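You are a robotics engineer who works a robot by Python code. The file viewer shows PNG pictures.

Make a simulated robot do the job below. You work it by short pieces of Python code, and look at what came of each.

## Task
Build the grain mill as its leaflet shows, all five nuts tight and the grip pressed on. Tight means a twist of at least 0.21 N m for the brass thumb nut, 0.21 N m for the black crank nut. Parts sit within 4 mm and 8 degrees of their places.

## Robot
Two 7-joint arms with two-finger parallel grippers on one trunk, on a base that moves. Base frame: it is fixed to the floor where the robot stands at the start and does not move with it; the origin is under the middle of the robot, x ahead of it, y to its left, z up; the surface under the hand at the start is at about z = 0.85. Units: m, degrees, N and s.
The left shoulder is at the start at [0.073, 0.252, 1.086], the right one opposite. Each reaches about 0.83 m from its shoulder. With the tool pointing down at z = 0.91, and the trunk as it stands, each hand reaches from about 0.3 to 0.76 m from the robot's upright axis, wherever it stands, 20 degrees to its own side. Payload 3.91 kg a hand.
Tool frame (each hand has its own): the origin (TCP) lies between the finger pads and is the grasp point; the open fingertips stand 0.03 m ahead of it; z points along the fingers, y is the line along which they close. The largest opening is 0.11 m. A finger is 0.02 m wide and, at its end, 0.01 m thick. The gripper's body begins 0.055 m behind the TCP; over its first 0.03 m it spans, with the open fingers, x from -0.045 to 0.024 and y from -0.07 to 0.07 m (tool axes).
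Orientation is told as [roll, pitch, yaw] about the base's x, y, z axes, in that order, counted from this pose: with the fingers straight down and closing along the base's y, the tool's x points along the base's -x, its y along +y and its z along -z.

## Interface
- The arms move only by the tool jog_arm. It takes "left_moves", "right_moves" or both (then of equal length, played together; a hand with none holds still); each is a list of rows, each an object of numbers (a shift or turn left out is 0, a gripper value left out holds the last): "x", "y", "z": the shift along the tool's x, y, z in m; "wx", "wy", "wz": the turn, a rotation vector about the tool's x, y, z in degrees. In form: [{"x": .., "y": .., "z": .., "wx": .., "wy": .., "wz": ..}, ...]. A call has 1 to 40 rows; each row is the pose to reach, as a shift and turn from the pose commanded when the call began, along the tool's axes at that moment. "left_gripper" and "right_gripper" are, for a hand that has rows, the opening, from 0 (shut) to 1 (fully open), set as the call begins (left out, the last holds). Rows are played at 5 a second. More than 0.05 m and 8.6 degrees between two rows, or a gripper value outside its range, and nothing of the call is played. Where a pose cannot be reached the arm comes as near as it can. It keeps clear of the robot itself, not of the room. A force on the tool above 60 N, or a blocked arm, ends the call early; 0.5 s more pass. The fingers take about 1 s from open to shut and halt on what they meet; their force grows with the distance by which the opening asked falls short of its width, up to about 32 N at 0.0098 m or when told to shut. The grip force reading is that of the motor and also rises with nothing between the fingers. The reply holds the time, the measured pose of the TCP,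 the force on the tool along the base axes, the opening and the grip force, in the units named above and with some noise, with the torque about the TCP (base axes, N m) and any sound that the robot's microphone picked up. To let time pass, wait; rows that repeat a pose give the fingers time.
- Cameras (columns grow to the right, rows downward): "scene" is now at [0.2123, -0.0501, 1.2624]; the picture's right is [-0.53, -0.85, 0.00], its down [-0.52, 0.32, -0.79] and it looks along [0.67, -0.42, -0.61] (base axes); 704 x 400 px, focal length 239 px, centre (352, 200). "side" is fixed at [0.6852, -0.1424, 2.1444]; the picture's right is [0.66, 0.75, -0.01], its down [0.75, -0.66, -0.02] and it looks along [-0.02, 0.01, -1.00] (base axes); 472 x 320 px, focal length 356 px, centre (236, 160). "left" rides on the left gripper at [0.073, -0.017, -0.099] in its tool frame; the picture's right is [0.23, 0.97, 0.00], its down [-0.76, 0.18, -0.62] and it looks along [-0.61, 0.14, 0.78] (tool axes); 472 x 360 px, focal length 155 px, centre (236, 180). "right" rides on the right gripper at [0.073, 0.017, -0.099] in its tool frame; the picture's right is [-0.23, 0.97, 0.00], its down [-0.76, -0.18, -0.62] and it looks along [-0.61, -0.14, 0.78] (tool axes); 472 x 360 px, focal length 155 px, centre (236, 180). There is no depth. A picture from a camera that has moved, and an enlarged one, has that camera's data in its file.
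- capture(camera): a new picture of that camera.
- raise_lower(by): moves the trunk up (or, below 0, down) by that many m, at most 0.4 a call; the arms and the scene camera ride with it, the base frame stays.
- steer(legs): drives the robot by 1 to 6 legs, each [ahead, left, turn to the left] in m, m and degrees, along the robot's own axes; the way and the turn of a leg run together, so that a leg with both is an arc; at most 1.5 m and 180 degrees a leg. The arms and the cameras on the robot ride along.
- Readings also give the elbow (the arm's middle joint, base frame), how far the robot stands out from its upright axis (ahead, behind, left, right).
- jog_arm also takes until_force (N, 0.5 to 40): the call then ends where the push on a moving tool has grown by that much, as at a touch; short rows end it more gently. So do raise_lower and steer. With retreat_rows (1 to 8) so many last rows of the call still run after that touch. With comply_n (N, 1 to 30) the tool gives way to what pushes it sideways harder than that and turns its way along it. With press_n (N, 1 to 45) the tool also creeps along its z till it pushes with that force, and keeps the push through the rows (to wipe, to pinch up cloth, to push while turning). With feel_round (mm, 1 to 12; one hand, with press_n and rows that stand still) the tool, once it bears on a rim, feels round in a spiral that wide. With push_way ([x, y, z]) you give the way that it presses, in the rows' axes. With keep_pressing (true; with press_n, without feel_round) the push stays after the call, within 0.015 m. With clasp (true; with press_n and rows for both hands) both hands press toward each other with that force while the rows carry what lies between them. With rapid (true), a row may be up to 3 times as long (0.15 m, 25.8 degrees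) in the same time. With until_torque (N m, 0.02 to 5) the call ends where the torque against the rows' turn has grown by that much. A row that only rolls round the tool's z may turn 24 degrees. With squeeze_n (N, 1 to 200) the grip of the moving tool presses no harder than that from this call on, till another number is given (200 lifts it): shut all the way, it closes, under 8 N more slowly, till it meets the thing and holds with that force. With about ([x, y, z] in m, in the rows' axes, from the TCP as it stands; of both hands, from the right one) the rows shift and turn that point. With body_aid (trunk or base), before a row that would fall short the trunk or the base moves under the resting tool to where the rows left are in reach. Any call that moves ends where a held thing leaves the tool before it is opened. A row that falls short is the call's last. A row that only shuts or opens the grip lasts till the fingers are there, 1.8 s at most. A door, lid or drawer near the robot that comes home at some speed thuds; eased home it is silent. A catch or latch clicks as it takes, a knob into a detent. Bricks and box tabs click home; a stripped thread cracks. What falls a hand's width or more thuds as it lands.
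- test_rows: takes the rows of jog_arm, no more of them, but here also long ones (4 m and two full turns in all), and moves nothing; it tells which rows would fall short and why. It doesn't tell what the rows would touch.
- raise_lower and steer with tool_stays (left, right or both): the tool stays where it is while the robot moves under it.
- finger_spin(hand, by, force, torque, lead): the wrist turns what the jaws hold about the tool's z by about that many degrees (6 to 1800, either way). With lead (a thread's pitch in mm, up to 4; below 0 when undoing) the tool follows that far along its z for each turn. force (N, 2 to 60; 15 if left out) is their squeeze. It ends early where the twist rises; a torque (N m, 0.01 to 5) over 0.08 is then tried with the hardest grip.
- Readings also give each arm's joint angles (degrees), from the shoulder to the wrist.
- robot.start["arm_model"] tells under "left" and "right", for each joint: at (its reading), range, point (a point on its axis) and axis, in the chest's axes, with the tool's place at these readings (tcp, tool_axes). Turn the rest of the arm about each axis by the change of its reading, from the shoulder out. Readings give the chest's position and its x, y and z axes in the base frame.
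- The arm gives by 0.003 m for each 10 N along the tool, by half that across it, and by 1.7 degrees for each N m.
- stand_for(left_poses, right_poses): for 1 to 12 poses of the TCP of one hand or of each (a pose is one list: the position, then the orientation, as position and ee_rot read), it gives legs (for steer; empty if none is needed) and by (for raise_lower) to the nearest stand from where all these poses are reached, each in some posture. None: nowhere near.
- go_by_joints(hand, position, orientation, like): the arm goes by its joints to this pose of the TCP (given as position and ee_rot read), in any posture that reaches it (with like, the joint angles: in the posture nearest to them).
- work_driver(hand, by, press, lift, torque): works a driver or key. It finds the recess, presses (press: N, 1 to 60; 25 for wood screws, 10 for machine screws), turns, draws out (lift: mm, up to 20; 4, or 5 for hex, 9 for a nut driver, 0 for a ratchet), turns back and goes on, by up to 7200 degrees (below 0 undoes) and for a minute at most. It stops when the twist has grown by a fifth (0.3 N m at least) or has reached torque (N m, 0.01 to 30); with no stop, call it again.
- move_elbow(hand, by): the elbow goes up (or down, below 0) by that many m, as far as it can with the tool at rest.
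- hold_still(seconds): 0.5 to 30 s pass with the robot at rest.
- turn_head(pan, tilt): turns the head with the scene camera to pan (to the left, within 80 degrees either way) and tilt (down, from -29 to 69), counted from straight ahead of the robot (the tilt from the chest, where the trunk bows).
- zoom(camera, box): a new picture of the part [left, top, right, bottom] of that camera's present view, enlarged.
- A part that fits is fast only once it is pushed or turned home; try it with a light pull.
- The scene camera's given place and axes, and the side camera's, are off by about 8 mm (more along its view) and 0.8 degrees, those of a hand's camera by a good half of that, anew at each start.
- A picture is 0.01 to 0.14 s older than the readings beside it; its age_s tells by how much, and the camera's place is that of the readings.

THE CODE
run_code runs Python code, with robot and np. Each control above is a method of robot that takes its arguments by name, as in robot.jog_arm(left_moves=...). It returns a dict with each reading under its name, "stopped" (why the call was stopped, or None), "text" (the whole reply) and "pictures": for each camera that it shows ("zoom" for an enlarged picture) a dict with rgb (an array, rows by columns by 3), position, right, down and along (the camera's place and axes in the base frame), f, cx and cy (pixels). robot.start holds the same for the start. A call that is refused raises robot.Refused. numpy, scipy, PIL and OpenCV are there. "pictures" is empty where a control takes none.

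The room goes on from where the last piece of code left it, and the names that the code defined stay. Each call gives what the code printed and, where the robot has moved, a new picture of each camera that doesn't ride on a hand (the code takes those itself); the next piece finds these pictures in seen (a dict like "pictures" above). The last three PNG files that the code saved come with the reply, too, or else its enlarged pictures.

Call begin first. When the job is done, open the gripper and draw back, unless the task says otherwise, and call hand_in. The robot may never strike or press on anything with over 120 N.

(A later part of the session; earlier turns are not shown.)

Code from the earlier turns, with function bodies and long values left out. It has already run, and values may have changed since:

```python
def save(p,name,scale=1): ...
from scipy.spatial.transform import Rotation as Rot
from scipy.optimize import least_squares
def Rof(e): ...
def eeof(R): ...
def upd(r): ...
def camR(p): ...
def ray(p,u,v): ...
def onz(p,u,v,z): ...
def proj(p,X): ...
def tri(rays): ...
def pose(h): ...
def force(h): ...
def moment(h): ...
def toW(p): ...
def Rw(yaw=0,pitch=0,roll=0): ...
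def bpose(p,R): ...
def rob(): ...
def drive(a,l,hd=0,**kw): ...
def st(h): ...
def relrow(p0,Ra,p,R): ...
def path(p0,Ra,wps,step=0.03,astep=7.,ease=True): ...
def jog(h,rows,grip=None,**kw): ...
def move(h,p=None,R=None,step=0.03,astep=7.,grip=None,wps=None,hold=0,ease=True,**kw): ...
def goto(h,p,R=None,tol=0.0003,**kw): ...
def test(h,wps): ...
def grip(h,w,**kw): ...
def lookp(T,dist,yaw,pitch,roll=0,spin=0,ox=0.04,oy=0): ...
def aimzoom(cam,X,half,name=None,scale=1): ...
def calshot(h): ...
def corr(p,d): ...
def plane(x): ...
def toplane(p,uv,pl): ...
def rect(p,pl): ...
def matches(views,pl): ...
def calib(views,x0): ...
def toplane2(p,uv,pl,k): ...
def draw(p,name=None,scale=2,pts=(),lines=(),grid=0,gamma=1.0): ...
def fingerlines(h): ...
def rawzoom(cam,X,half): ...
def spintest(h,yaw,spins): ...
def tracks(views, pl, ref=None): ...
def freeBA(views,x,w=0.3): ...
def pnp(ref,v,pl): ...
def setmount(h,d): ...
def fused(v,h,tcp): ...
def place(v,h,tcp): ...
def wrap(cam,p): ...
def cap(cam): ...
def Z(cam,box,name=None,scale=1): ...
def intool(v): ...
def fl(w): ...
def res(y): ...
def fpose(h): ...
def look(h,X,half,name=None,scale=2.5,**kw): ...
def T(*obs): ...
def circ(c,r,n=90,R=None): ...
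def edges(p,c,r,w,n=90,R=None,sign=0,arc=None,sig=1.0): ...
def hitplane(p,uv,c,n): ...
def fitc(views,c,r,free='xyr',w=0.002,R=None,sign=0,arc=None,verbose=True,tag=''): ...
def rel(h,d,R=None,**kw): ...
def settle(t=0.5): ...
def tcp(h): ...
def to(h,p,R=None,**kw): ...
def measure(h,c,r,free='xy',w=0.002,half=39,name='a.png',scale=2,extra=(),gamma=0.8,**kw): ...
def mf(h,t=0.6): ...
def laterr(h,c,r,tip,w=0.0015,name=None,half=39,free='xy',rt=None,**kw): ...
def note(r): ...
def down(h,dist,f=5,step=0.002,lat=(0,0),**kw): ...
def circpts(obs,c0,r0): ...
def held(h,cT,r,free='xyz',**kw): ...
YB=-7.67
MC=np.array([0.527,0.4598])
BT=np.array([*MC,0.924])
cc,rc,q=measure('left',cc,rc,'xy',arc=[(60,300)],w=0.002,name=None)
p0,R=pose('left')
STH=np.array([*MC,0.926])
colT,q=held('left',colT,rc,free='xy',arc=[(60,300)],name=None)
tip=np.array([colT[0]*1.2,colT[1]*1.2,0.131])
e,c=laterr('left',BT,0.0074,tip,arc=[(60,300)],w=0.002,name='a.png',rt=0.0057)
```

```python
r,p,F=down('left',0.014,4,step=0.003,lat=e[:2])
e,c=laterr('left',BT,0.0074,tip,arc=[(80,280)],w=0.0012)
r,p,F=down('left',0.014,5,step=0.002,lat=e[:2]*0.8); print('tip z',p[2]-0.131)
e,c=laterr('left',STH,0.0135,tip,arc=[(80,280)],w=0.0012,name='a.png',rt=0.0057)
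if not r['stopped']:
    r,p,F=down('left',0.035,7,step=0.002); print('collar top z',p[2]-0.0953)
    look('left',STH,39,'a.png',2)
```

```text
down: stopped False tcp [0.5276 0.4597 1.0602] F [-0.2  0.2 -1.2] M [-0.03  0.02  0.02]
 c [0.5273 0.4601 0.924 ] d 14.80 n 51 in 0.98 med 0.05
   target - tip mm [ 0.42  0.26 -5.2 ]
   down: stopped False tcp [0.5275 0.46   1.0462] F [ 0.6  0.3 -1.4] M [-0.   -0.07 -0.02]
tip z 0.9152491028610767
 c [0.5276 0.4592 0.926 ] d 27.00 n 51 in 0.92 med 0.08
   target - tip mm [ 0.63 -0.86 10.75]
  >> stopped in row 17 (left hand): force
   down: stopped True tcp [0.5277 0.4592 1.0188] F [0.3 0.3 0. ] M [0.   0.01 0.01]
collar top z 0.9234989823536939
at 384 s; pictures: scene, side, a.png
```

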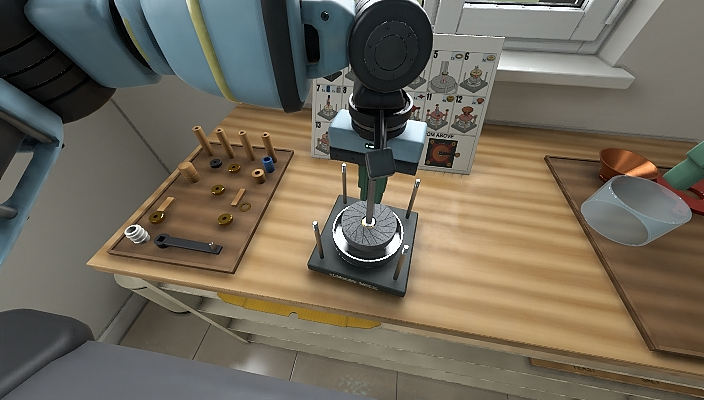

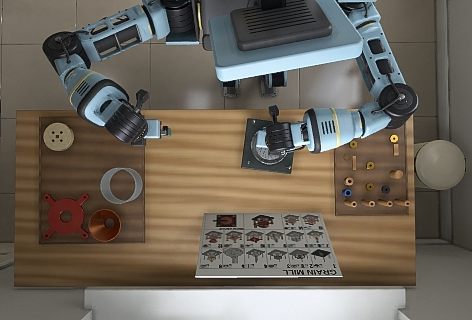

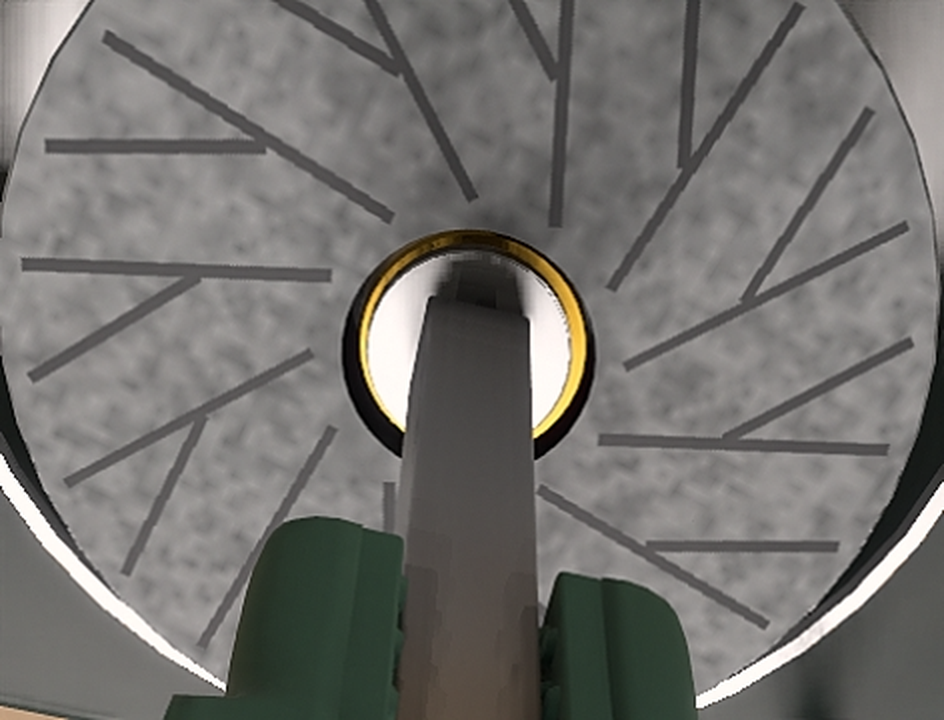

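```python
grip('left',0.04); rel('left',[0,0,0.08],step=0.015); settle()
q=look('left',[*MC,1.02],55,'b.png',1.5,gamma=0.7,lines=[circ([*MC,1.051],0.003)]); SQ1=q
move('left',wps=[([*MC,1.13],Rw(YB)),([0.568,0.741,1.10],Rw(-90))])
c=np.array([0.5678,0.741,0.860])
print(test('left',[([0.568,0.741,0.888],Rw(-90))]))
to('left',[c[0],c[1],0.92],Rw(-90),step=0.02,grip=0.038/0.11); settle(); st('left')
c,r,q=measure('left',c,0.0142,'xyr',name='a.png'); fitc(q,c,0.010,'xyr',w=0.0012)
```

```text
every row is in reach
left p [0.5669 0.7424 0.918 ] rpy [ -0.3   0.4 -89.9] F [-0.1  0.2  0.1] M [-0.01  0.01 -0.01] w 0.0378 gf 0.0 j [122.3, 59.1, -94.2, 106.7, 91.2, -88.6, -42.3]
 c [0.5681 0.7426 0.86  ] d 25.41 n 90 in 0.83 med 0.08
   in tool mm [-0.48  2.09 58.91] world delta [  1.75  -0.11 -58.92]
 c [0.5661 0.7436 0.86  ] d 20.69 n 72 in 0.68 med 0.19
at 394 s; pictures: scene, side, b.png, a.png
```

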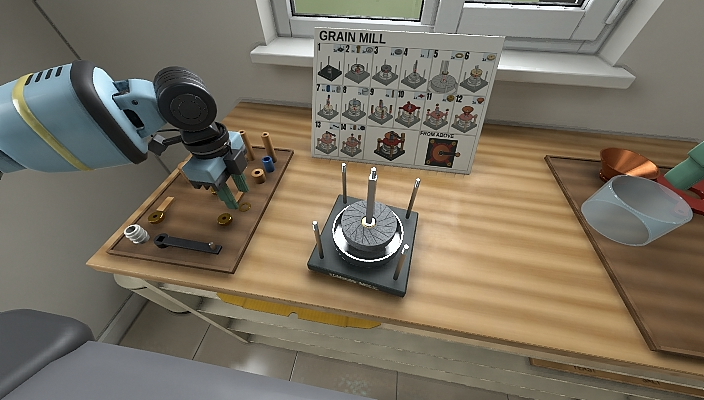

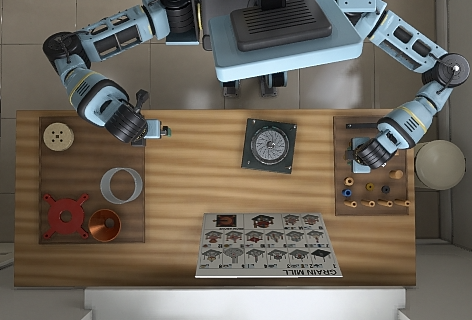

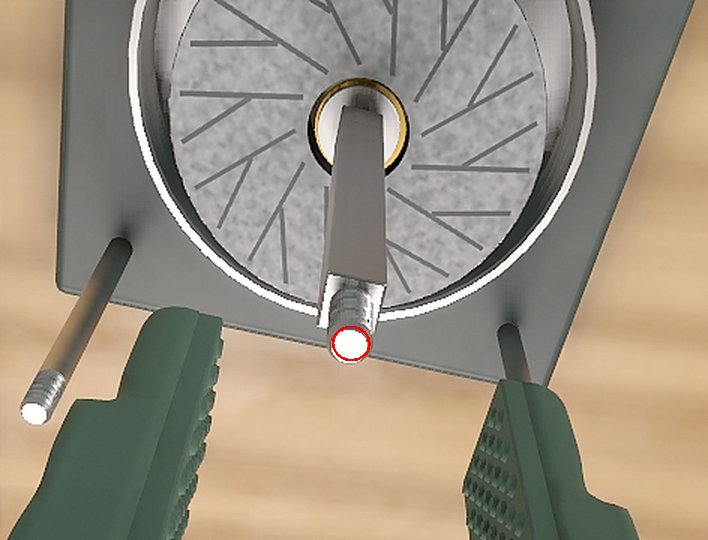

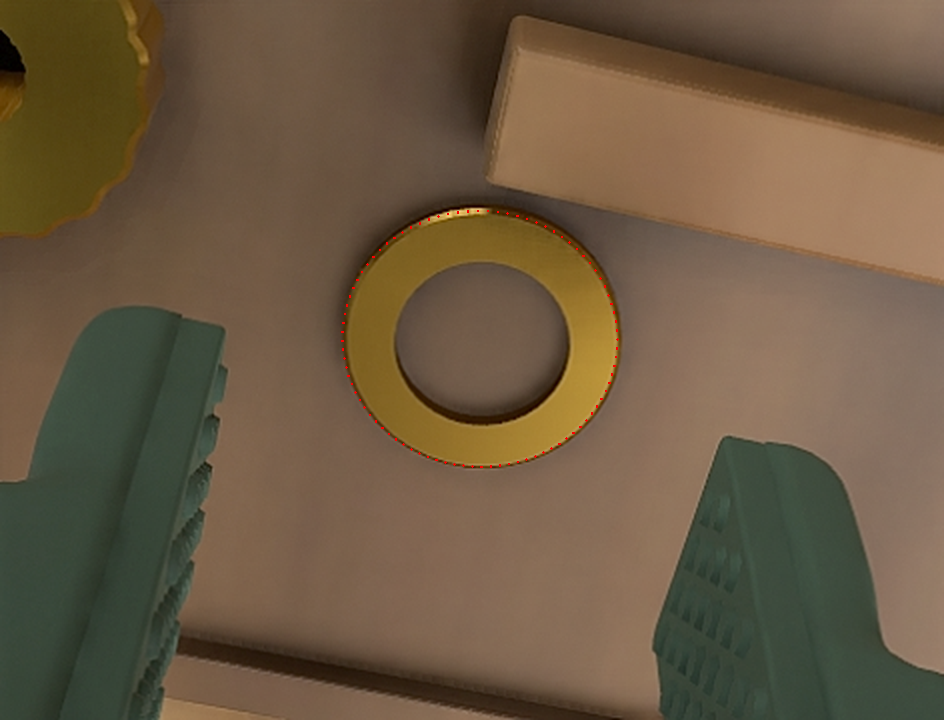

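```python
cw,rw=fitc(q,c,0.008,'xyr',w=0.0012); d=cw-q['tcp'][0]
rel('left',[d[0],d[1],d[2]+0.036],Rw(-90),step=0.012,grip=0.034/0.11); settle(); st('left')
cw,rw,q=measure('left',cw,rw,'xyr',name=None); d=cw-q['tcp'][0]
r,p,F=down('left',0.016,3,step=0.001,lat=d[:2]); print('tips z',p[2]-0.03)
cw,rw,q=measure('left',cw,rw,'xyr',name='a.png')
```

```text
c [0.5684 0.7425 0.86  ] d 16.24 n 90 in 1.00 med 0.01
left p [0.568  0.7417 0.8961] rpy [ -0.2  -0.1 -90. ] F [-0.6  1.2 -0.3] M [-0.03  0.01 -0.01] w 0.0336 gf 0.1 j [119.7, 58.9, -94.7, 106.2, 89.4, -85.9, -42.7]
 c [0.5684 0.7419 0.86  ] d 16.21 n 90 in 1.00 med 0.01
   in tool mm [ 0.06  0.35 36.07] world delta [  0.23  -0.04 -36.07]
  >> stopped in row 11 (left hand): force
   down: stopped True tcp [0.5687 0.7416 0.8882] F [-0.2 -0.2  0.3] M [0.02 0.08 0.02]
tips z 0.8582267485984723
 c [0.5687 0.7424 0.86  ] d 16.24 n 90 in 1.00 med 0.01
   in tool mm [ 0.93  0.07 28.22] world delta [ -0.03   0.85 -28.23]
at 399 s; pictures: scene, side, a.png
```

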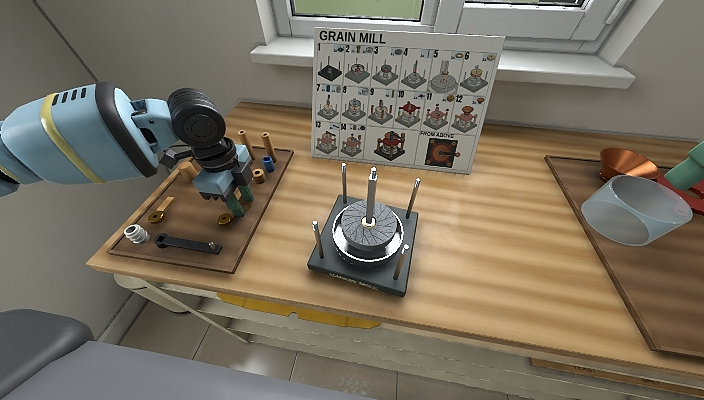

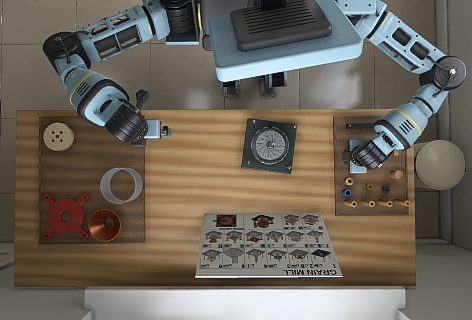

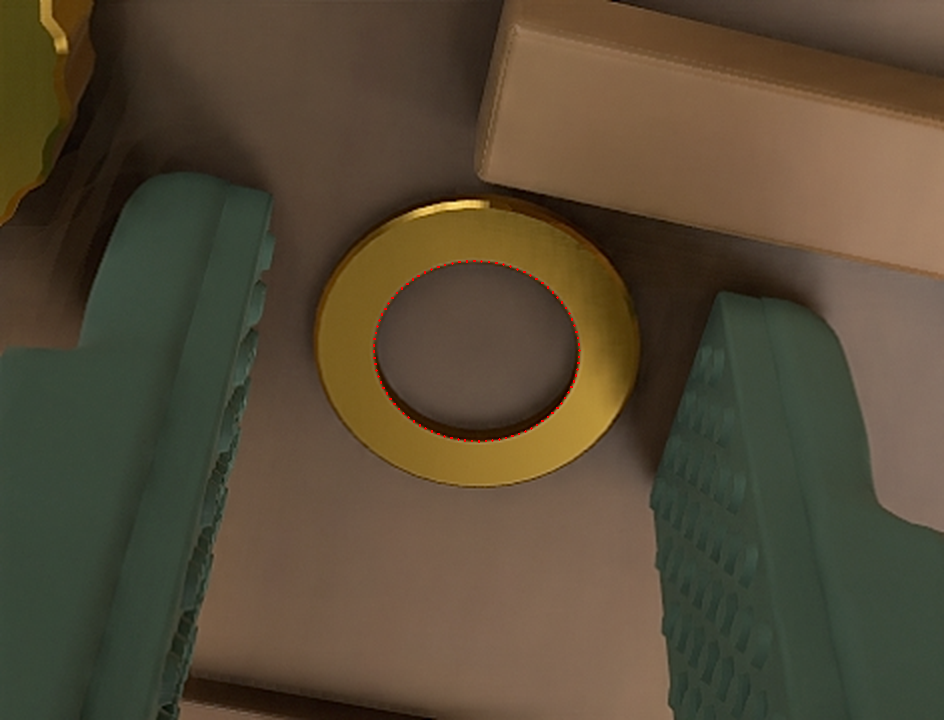

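```python
grip('left',0,squeeze_n=12); settle(); st('left')
cw,_,q=measure('left',cw,0.00812,'xyz',name=None); wT=q['tcp'][1].T@(cw-q['tcp'][0])
rel('left',[0,0,0.012],step=0.004); settle(); st('left')
wT,q=held('left',wT,0.00812,name='a.png')
```

```text
left p [0.5681 0.7412 0.8874] rpy [  0.2   0.  -90.2] F [ 0.4 -0.5  0.6] M [ 0.    0.   -0.02] w 0.0237 gf 9.7 j [118.7, 58.8, -94.9, 106.3, 88.2, -84.9, -42.7]
 c [0.5686 0.7422 0.8602] d 16.24 n 90 in 1.00 med 0.01
   in tool mm [ 0.69 -0.15 28.08] world delta [ -0.06   0.66 -28.08]
left p [0.5686 0.7414 0.8998] rpy [  0.2  -0.1 -90.2] F [-0.9 -0.4 -0.6] M [ 0.01 -0.01 -0.01] w 0.0237 gf 10.1 j [119.6, 59.0, -94.0, 106.5, 89.2, -86.4, -42.7]
 c [0.5682 0.7422 0.8726] d 16.24 n 90 in 0.94 med 0.02
   in tool mm [ 0.82 -0.16 27.87] world delta [ -0.06   0.77 -27.87]
at 403 s; pictures: scene, side, a.png
```

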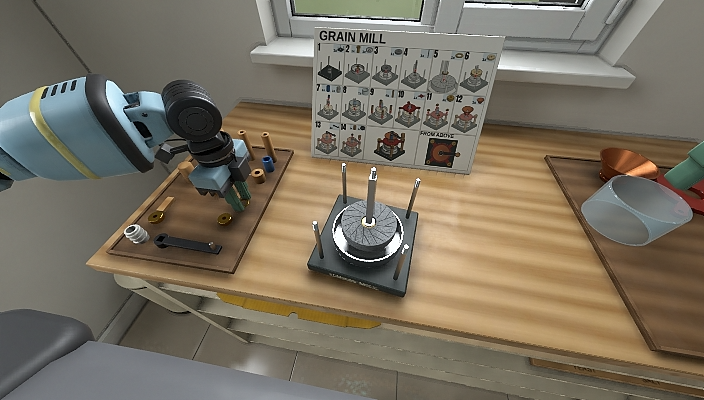

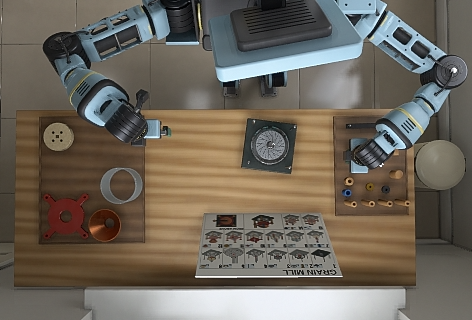

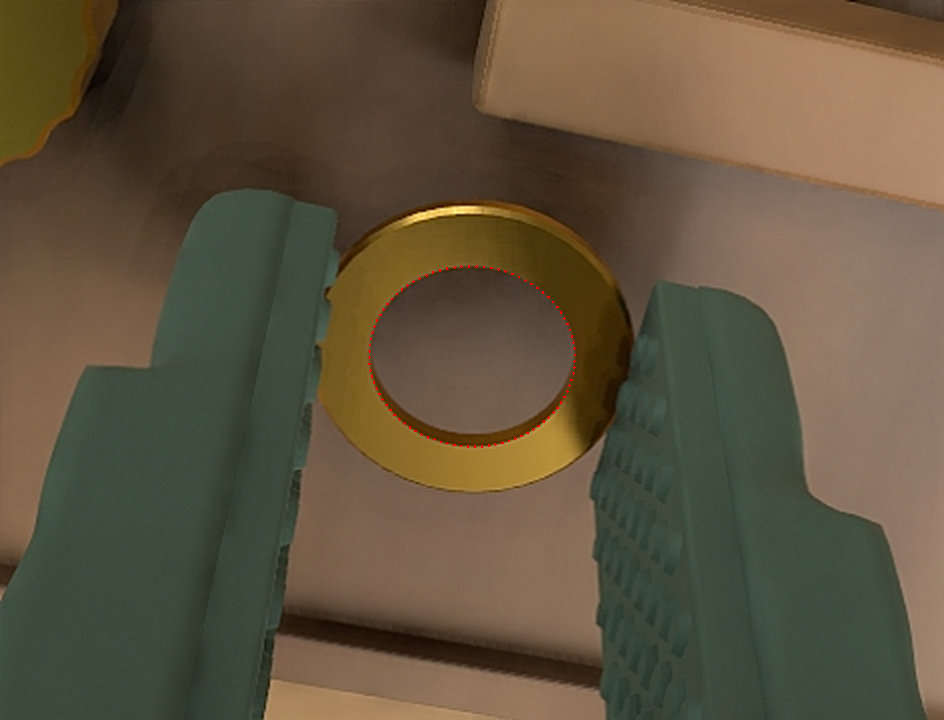

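```python
Y2=YB-90
move('left',wps=[([0.568,0.741,1.12],Rw(-90)),([*MC,1.12],Rw(Y2))],step=0.025)
to('left',[*MC,1.10],Rw(Y2),step=0.01); settle(); st('left')
wT,q=held('left',wT,0.00812,name=None)
TOP=np.array([*MC,1.051])
e,c=laterr('left',TOP,0.003,wT,name='a.png',rt=0.00812,w=0.0015); SQ2=look('left',TOP,39)
fitc(SQ1,TOP,0.003,'xy',w=0.0015); fitc([SQ1,SQ2],TOP,0.003,'xyzr',w=0.0015)
```

```text
left p [0.5276 0.4597 1.0988] rpy [ -0.2   0.3 -97.9] F [-0.6 -0.2 -0.1] M [-0.02 -0.01  0.01] w 0.0237 gf 9.7 j [141.6, 17.8, -86.6, 94.6, 112.4, -98.4, -18.9]
 c [0.5278 0.4571 1.0639] d 16.24 n 90 in 0.79 med 0.14
   in tool mm [-2.92  0.52 35.64] world delta [  0.04  -2.77 -35.65]
 c [0.5275 0.4603 1.051 ] d 6.00 n 83 in 0.59 med 0.22
   target - tip mm [ -0.33   3.2  -12.89]
 c [0.5276 0.4595 1.051 ] d 6.00 n 90 in 1.00 med 0.03
 c [0.5281 0.4596 1.0499] d 6.07 n 169 in 0.77 med 0.07
at 410 s; pictures: scene, side, a.png
```

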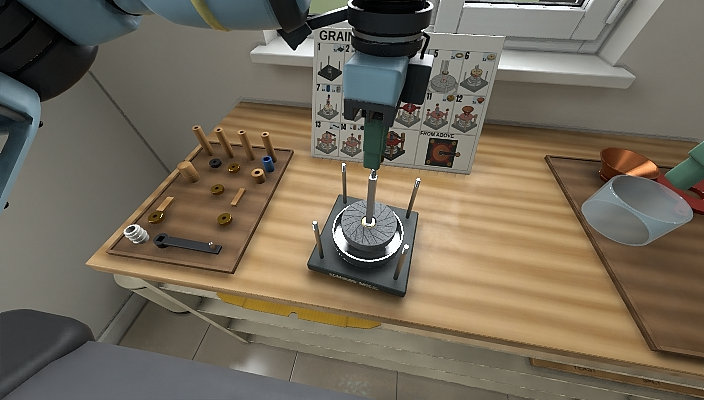

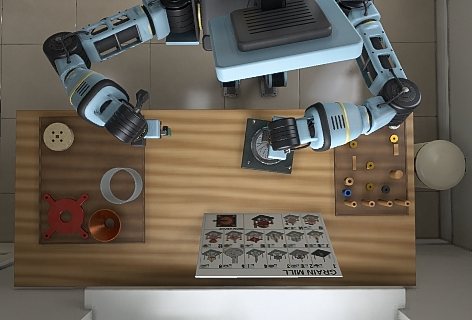

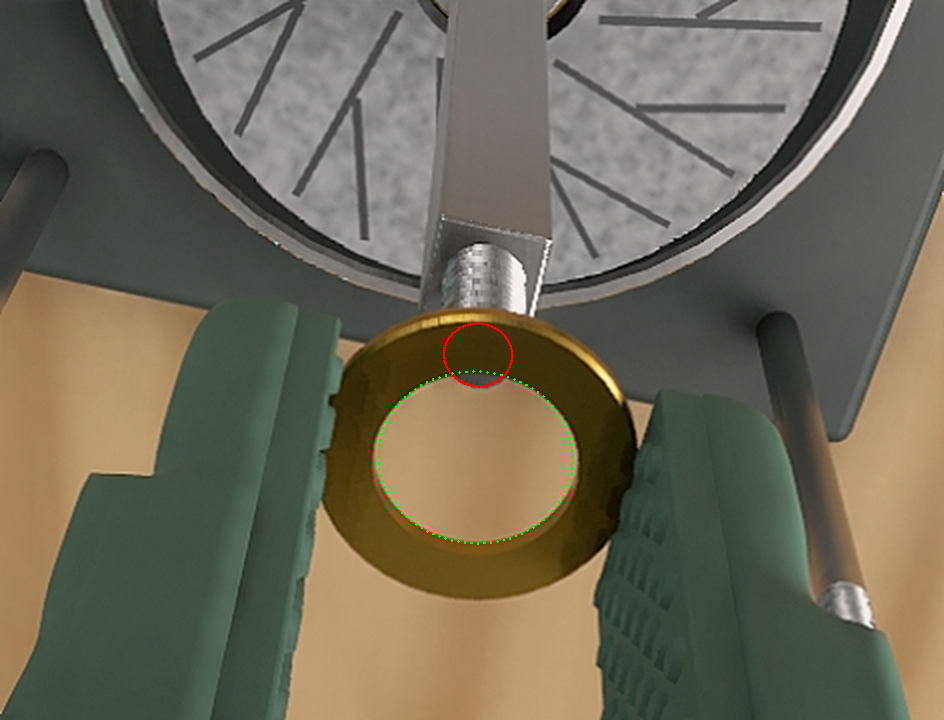

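```python
wT=np.array([0.00075,-0.00015,0.028])
TOP=np.array([0.5276,0.4596,1.0505])
p,R=tcp('left'); e=TOP-(p+R@wT)
r,p,F=down('left',-e[2]+0.006,3,step=0.003,lat=e[:2])
e,c=laterr('left',TOP,0.003,wT,name='a.png',rt=0.00812,w=0.0015)
p,R=tcp('left'); look('scene',TOP,58,'b.png',1.5)
```

```text
down: stopped False tcp [0.5279 0.4584 1.0726] F [-0.1 -0.1  0. ] M [-0.02 -0.01 -0.02]
 c [0.5273 0.4599 1.0505] d 6.00 n 90 in 0.83 med 0.03
   target - tip mm [-0.46  0.58  5.85]
at 413 s; pictures: scene, side, a.png, b.png
```

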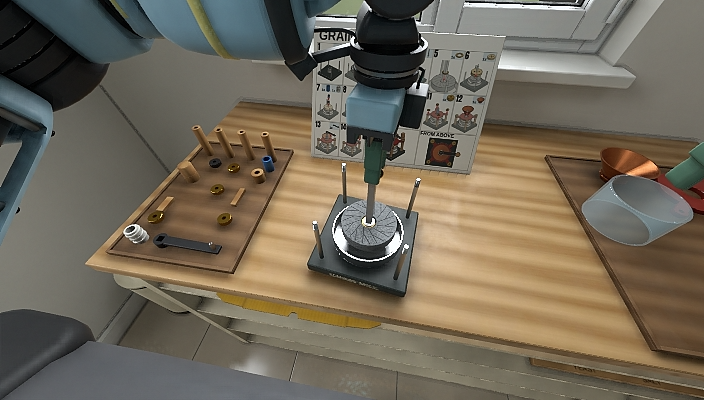

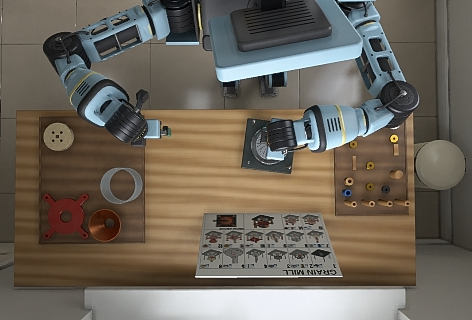

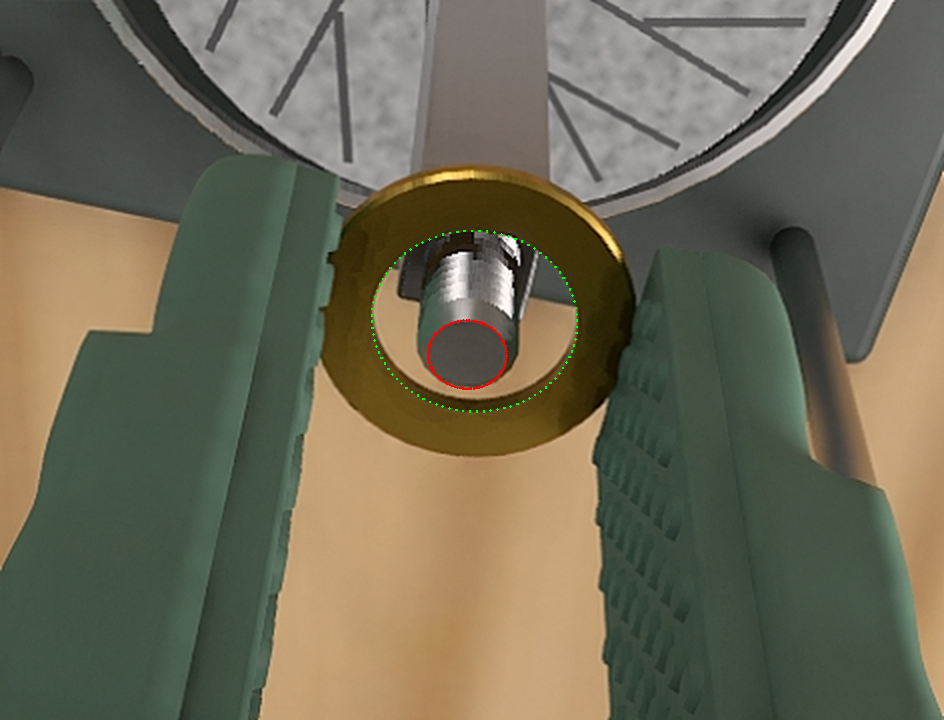

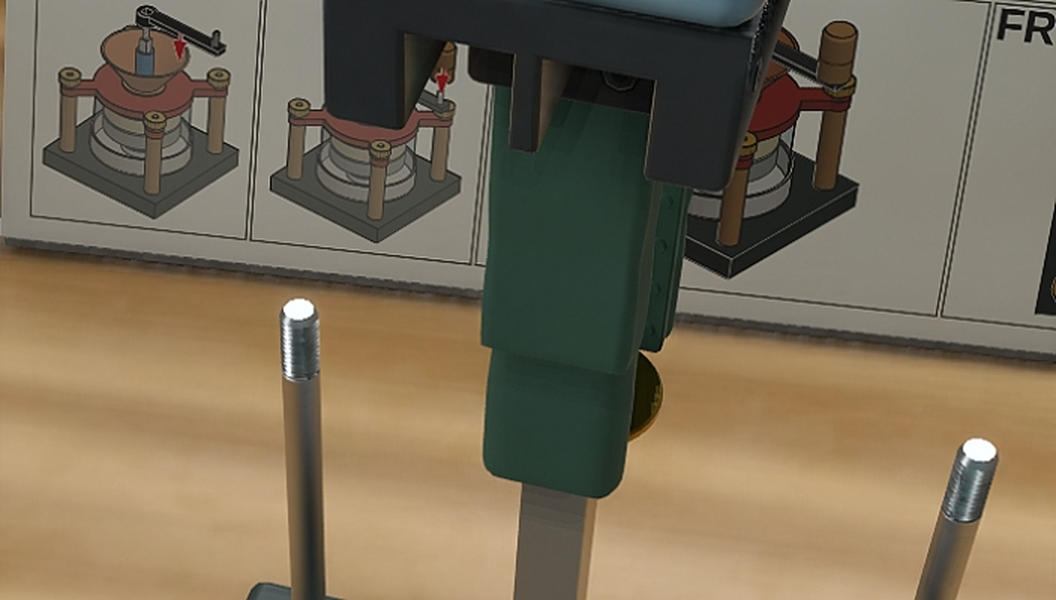

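```python
r,p,F=down('left',0.003,2,step=0.001,lat=e[:2])
e,c=laterr('left',TOP,0.003,wT,w=0.0012)
r,p,F=down('left',0.009,2,step=0.001,lat=e[:2]*0.7); st('left')
e,c=laterr('left',TOP,0.003,wT,name='a.png',rt=0.00812,w=0.0012)
```

```text
down: stopped False tcp [0.5274 0.4578 1.069 ] F [ 0.1 -0.1  0.4] M [-0.01  0.03  0.01]
 c [0.5273 0.4595 1.0505] d 6.00 n 90 in 0.89 med 0.04
   target - tip mm [0.03 0.86 9.53]
   down: stopped False tcp [0.5274 0.4589 1.0589] F [-0.   0.4  0. ] M [ 0.03 -0.02 -0.01]
left p [0.5278 0.4584 1.0591] rpy [ -0.3   0.3 -97.9] F [ 0.4 -0.5  0.3] M [ 0.03 -0.02 -0.01] w 0.0237 gf 9.8 j [138.5, 18.5, -89.3, 98.1, 109.3, -94.4, -17.5]
 c [0.5273 0.4596 1.0505] d 6.00 n 90 in 0.99 med 0.04
   target - tip mm [ 0.1  -0.2  19.55]
at 418 s; pictures: scene, side, a.png
```

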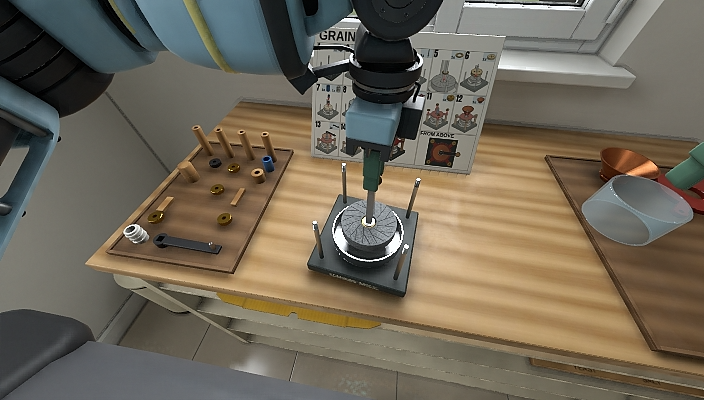

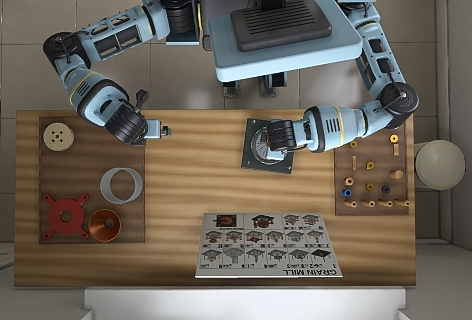

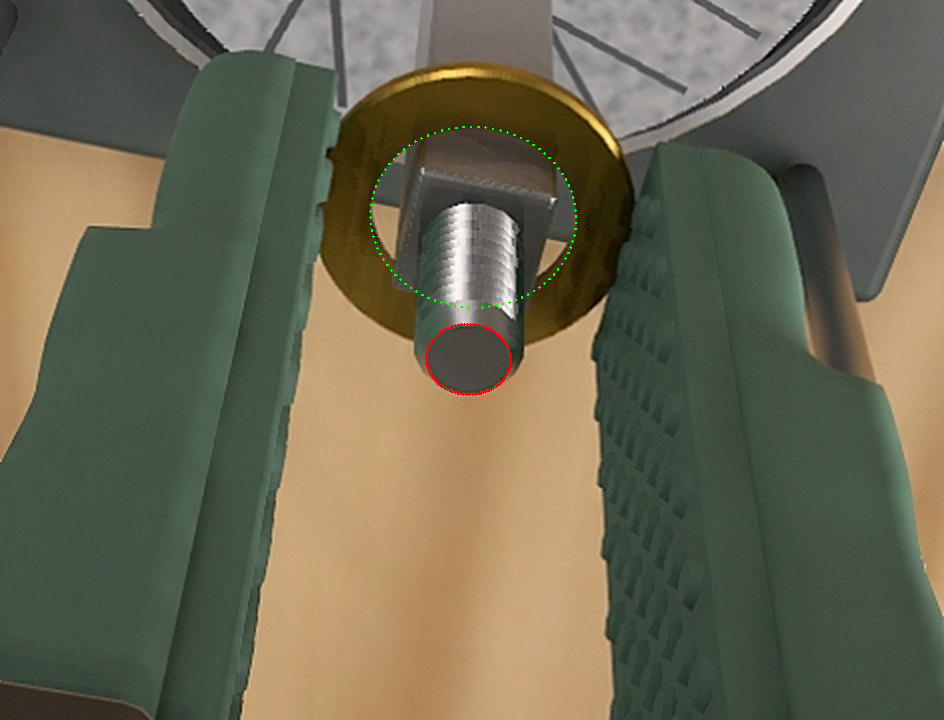

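```python
r,p,F=down('left',0.056,3,step=0.003)
look('left',p-[0,0,0.028],39,'a.png',1.5)
grip('left',0.036); settle(1)
rel('left',[0,0,0.10],step=0.015); settle()
look('left',[*MC,0.928],39,'b.png',2,lines=[circ([*MC,0.928],0.0127)],gamma=0.8)
look('scene',[*MC,0.935],58,'c.png',1.5)
```

```text
down: stopped False tcp [0.5274 0.4585 1.0044] F [-0.1  0.3 -0.4] M [ 0.01 -0.   -0.03]
at 427 s; pictures: scene, side, a.png, b.png, c.png
```

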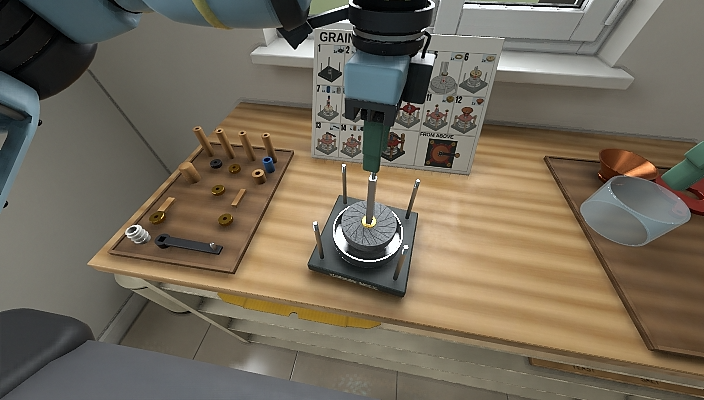

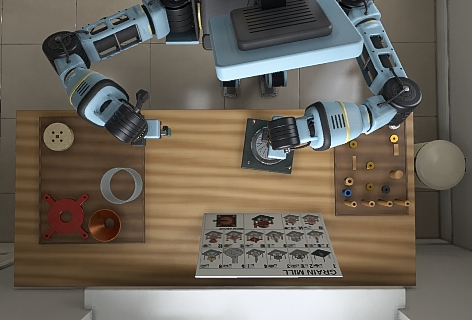

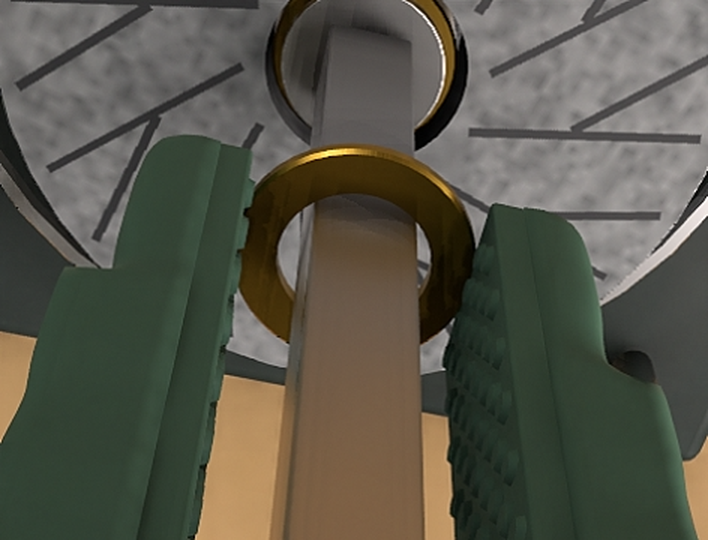

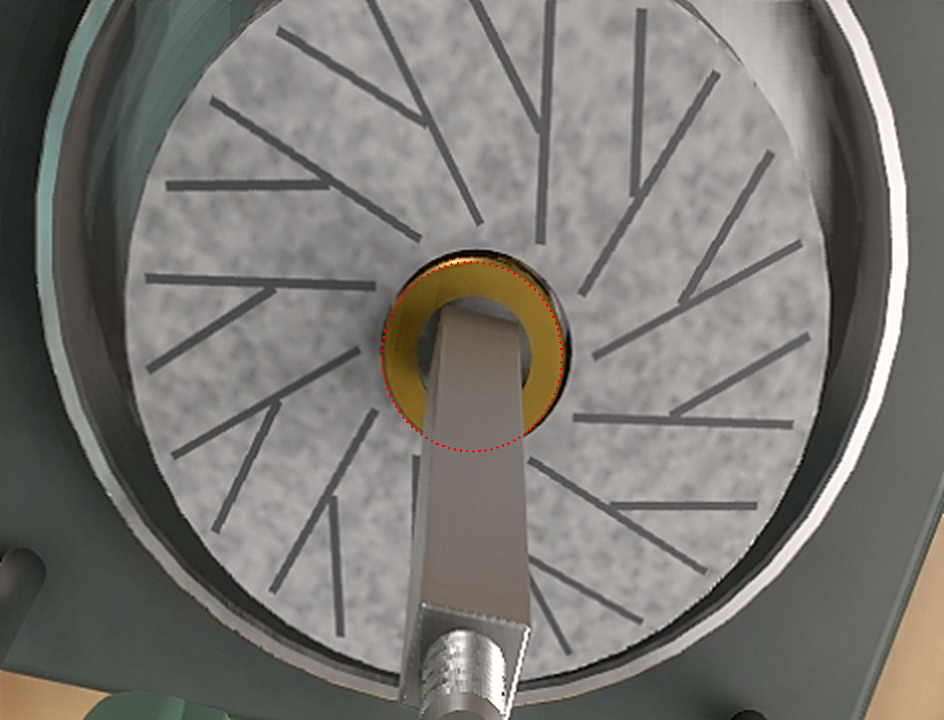

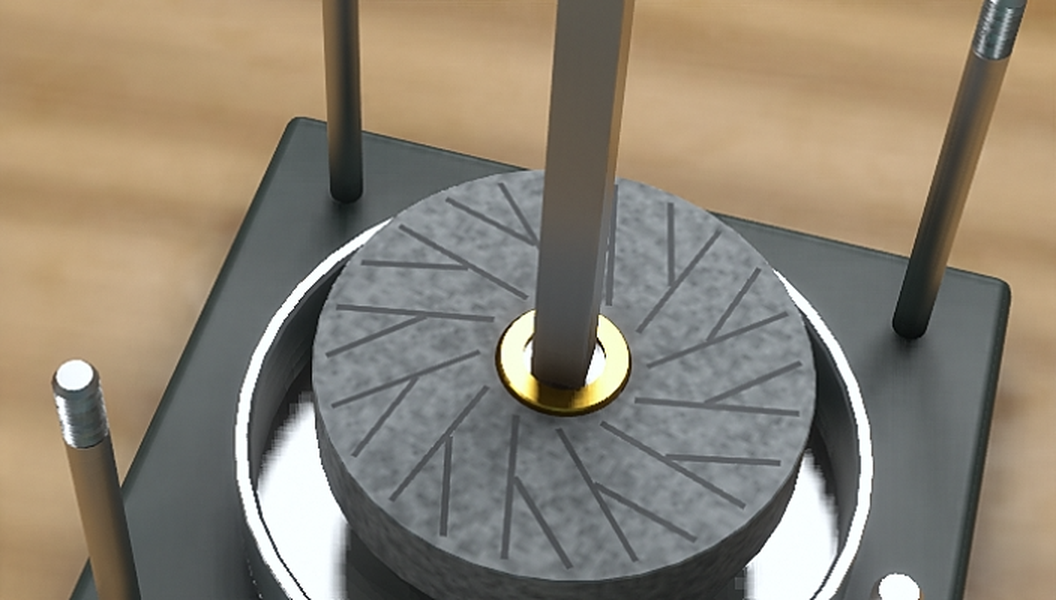

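```python
move('left',wps=[([*MC,1.13],Rw(Y2)),([0.50,0.66,1.14],Rw(-20))])
drive(0.075,0.0); upd(robot.turn_head(pan=-25,tilt=48))
RR=Rw(-135,30); G=np.array([0,0,0.027])
c=np.array([0.4887,-0.2966,0.8778])
w1=(c+[0,0,0.12]-RR@G,RR); w2=(c+[0,0,-0.010]-RR@G,RR)
print(test('right',[([0.52,-0.22,1.08],Rw(-70,10)),w1,w2]))
move('right',wps=[([0.52,-0.22,1.08],Rw(-70,10)),w1],grip=1); st('right')
to('right',c+[0,0,0.04]-RR@G,RR,step=0.02); settle()
c,r,q=measure('right',c,0.05,'xyr',half=75,name='a.png')
q2=look('right',c,30,'b.png',2)
```

```text
drive None [ 0.0719  0.0042 -0.5   ]
every row is in reach
right p [ 0.4789 -0.3064  1.0208] rpy [   0.1   30.  -135.1] F [ 0.4 -0.6  0.1] M [-0.03  0.02 -0.01] w 0.1101 gf 0.1 j [139.6, 86.0, -95.4, 134.2, -80.4, 69.9, 4.1]
 c [ 0.4881 -0.2955  0.8778] d 99.86 n 90 in 0.99 med 0.04
   in tool mm [-20.58   0.24  59.85] world delta [  8.75   8.36 -62.12]
at 443 s; pictures: scene, side, a.png, b.png
```

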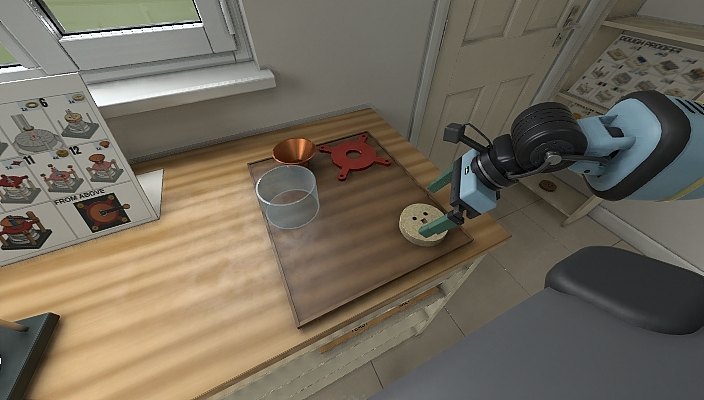

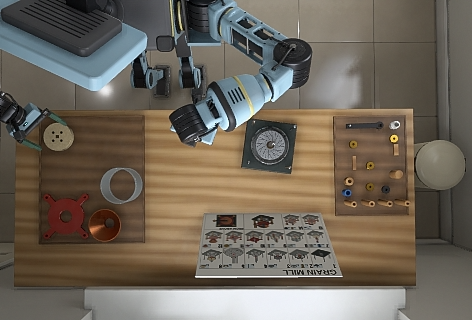

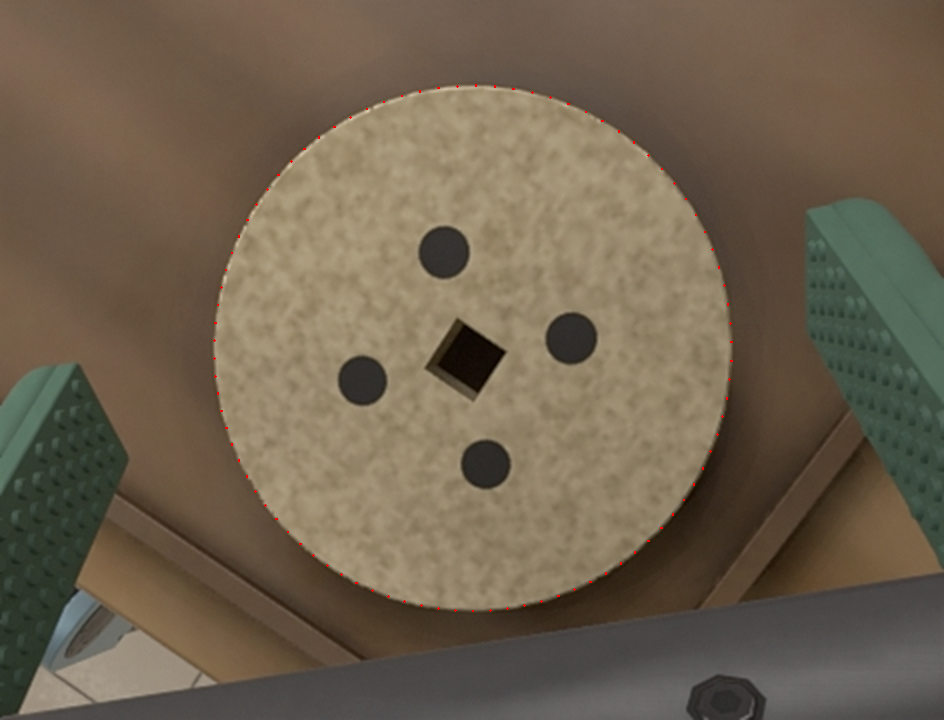

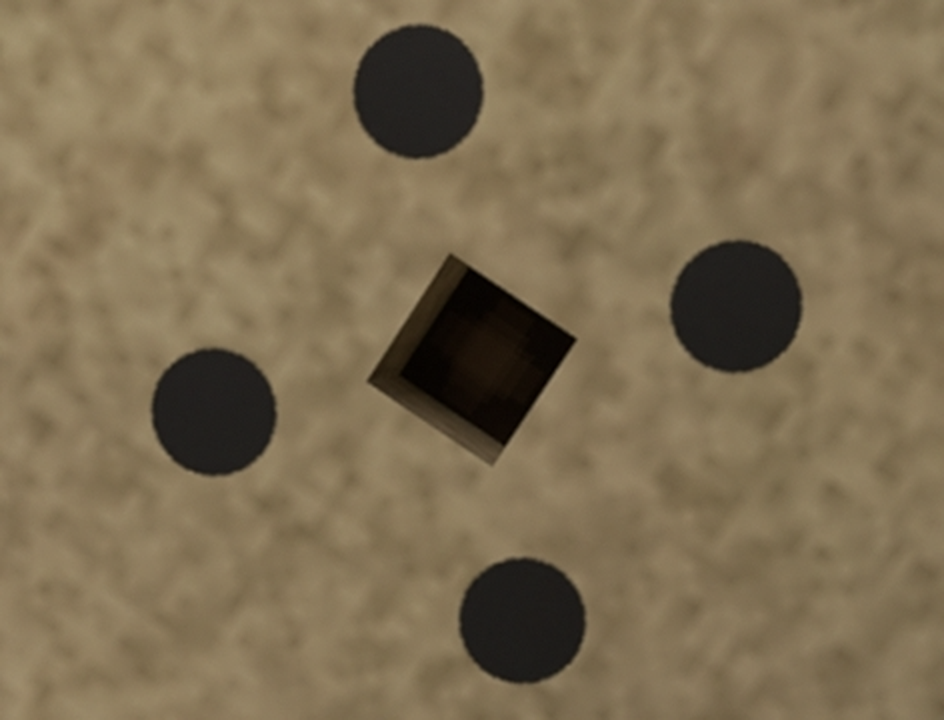

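```python
K=np.array([onz(q2,u/2,v/2,0.8778) for u,v in[(450,252),(577,339),(493,466),(367,381)]]); print(K.mean(0),[np.linalg.norm(K[i]-K[i-1]) for i in range(4)],[np.degrees(np.arctan2(*(K[i]-K[i-1])[[1,0]])) for i in range(4)])
DOT=np.array([fitc(q2,onz(q2,u/2,v/2,0.8778),0.0048,'xyr',w=0.001)[0] for u,v in[(418,91),(736,306),(522,620),(214,411)]]); print(DOT.mean(0),DOT-DOT.mean(0))
def gp(h): p,R=tcp(h); return p+R@G
p,R=q['tcp']; d=c-[0,0,0.010]-(p+R@G)
rel('right',d+[0,0,0.017],RR,step=0.012); settle()
c,r,q=measure('right',c,0.04993,'xy',half=85,name=None); p,R=q['tcp']; d=c-[0,0,0.0095]-(p+R@G); print(d)
r,p,F=down('right',-d[2],3,step=0.002,lat=d[:2])
c,r,q=measure('right',c,0.04993,'xyz',half=85,name='a.png'); p,R=q['tcp']; d=c-[0,0,0.010]-(p+R@G); print(d)
```

```text
[ 0.4881 -0.2955  0.8778] [np.float64(0.011742681423567682), np.float64(0.011778927930965162), np.float64(0.011658919077584873), np.float64(0.011774233614450628)] [np.float64(0.7815900462924924), np.float64(-89.75775241821995), np.float64(-179.23906818992538), np.float64(90.64964844439265)]
 c [ 0.5024 -0.2808  0.8778] d 9.81 n 90 in 1.00 med 0.02
 c [ 0.5027 -0.3099  0.8778] d 9.81 n 90 in 1.00 med 0.02
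 c [ 0.4736 -0.3102  0.8778] d 9.81 n 90 in 1.00 med 0.02
 c [ 0.4733 -0.2811  0.8778] d 9.82 n 90 in 1.00 med 0.02
[ 0.488  -0.2955  0.8778] [[ 0.0144  0.0147  0.    ]
 [ 0.0147 -0.0144  0.    ]
 [-0.0144 -0.0147  0.    ]
 [-0.0147  0.0144  0.    ]]
 c [ 0.4891 -0.2954  0.8778] d 99.86 n 90 in 0.97 med 0.10
   in tool mm [-2.24 -0.9  35.51] world delta [ 10.55  11.81 -31.88]
[ 0.001   0.0023 -0.018 ]
   down: stopped False tcp [ 0.4807 -0.305   0.8906] F [0.  0.1 0.1] M [-0.02  0.05  0.01]
 c [ 0.4897 -0.2956  0.8772] d 99.86 n 77 in 0.94 med 0.06
   in tool mm [ 4.58 -0.29 18.18] world delta [  9.01   9.43 -13.47]
[-0.0005 -0.0001 -0.0001]
at 448 s; pictures: scene, side, a.png
```

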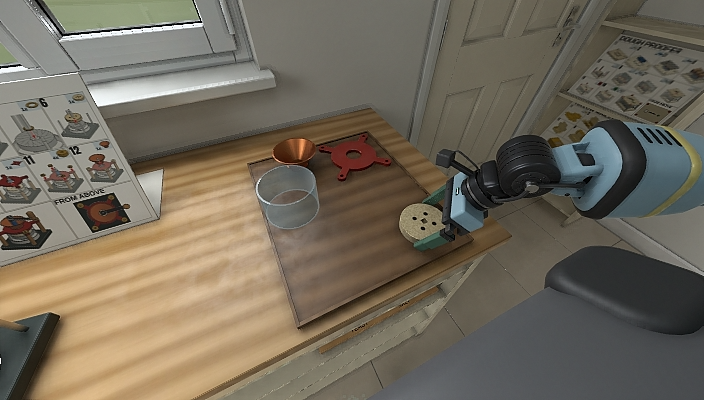

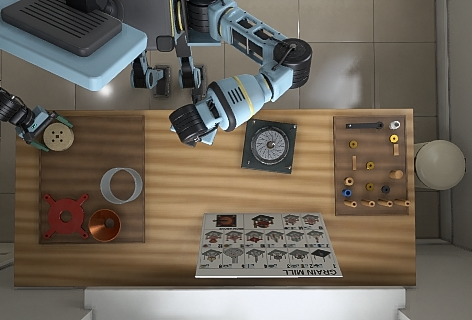

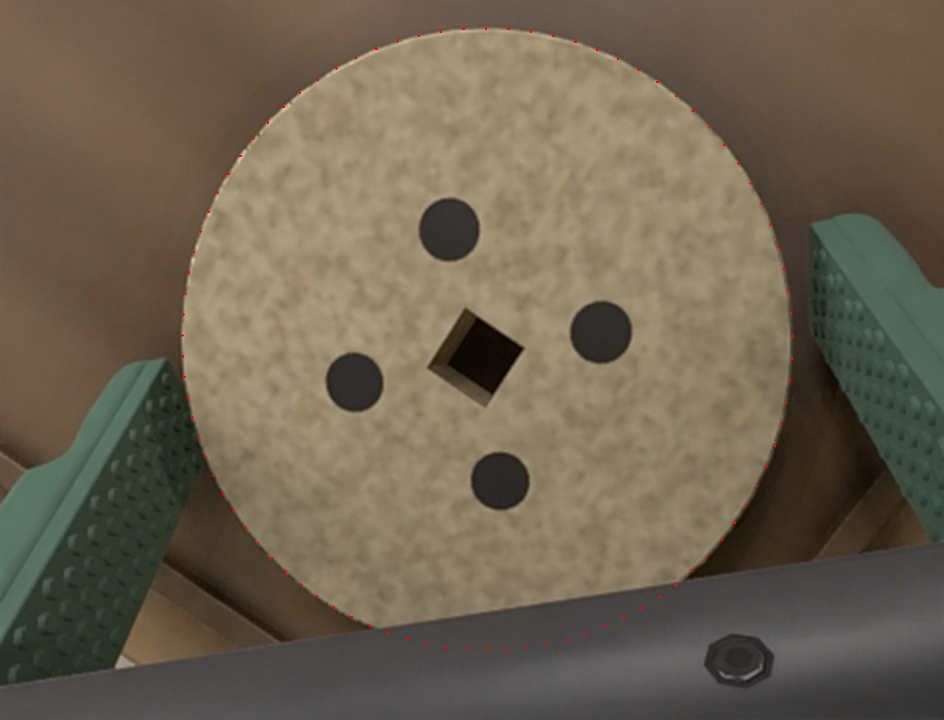

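```python
def fitrigid(q,c,Rm,circs,w=0.0015,free=(0,1,2,3,4,5),tag=''):
    x=np.zeros(6); idx=list(free)
    def P(x): return np.array(c)+x[:3],Rot.from_rotvec(x[3:]).as_matrix()@Rm
    for ww in(w,w*0.6,w*0.4,w*0.4):
        cc,Rr=P(x); E=[edges(q,cc+Rr@np.array(o),r,ww,R=Rr,n=int(min(180,max(40,r*4000)))) for o,r in circs]
        def res(y):
            z=x.copy();z[idx]=y;cc,Rr=P(z)
            return np.concatenate([(np.linalg.norm(hitplane(q,e,cc+Rr@np.array(o),Rr[:,2])-(cc+Rr@np.array(o)),axis=1)-r)*1000 for (o,r),e in zip(circs,E) if len(e)])
        s=least_squares(res,x[idx],loss='soft_l1',f_scale=0.15,x_scale=0.001); s=least_squares(res,s.x,loss='cauchy',f_scale=0.1,x_scale=0.001); x[idx]=s.x
    cc,Rr=P(x); print(tag,'c',cc,'rpy',Rot.from_matrix(Rr).as_euler('xyz',degrees=True).round(2),'n',len(s.fun),'med %.2f'%np.median(abs(s.fun)))
    return cc,Rr
def drawrigid(q,c,Rm,circs,name,scale=2,more=()): draw(q,name,scale,lines=[circ(c+Rm@np.array(o),r,R=Rm) for o,r in circs]+list(more),gamma=0.8)
RC=[((sx*0.01455,sy*0.01455,0),0.004905) for sx in(1,-1) for sy in(1,-1)]+[((0,0,0),0.04993)]
c,Rm=fitrigid(q,c,np.eye(3),RC,tag='before')
grip('right',0,squeeze_n=200); settle(); st('right')
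q=look('right',c,85); c,Rm=fitrigid(q,c,Rm,RC,tag='gripped'); p,R=q['tcp']; runT=(R.T@(c-p),R.T@Rm)
rel('right',[0,0,0.04],step=0.008); print(mf('right',1))
def heldrigid(h,T_,circs,half,name=None,**kw):
    p,R=tcp(h); q=look(h,p+R@T_[0],half); p,R=q['tcp']; c,Rm=fitrigid(q,p+R@T_[0],R@T_[1],circs,**kw)
    if name: drawrigid(q,c,Rm,circs,name)
    print('   in tool',R.T@(c-p)*1000); return (R.T@(c-p),R.T@Rm),q
runT,q=heldrigid('right',runT,RC,85,'a.png')
```

```text
before c [ 0.4896 -0.2956  0.8773] rpy [-0.02 -0.34  0.47] n 312 med 0.06
right p [ 0.4802 -0.3048  0.8904] rpy [   0.    30.  -134.8] F [-0.1 -0.1  0.4] M [ 0.08 -0.01 -0.01] w 0.0999 gf 32.2 j [121.8, 86.4, -104.9, 134.9, -100.9, 51.6, 4.8]
gripped c [ 0.4897 -0.2958  0.8774] rpy [-0.08 -0.35  0.46] n 315 med 0.06
[ 0.2524  0.1671 -4.    ]
 c [ 0.489  -0.2955  0.9185] rpy [ 0.03 -0.34  0.44] n 319 med 0.06
   in tool [ 4.4414 -0.1134 18.1136]
at 453 s; pictures: scene, side, a.png
```

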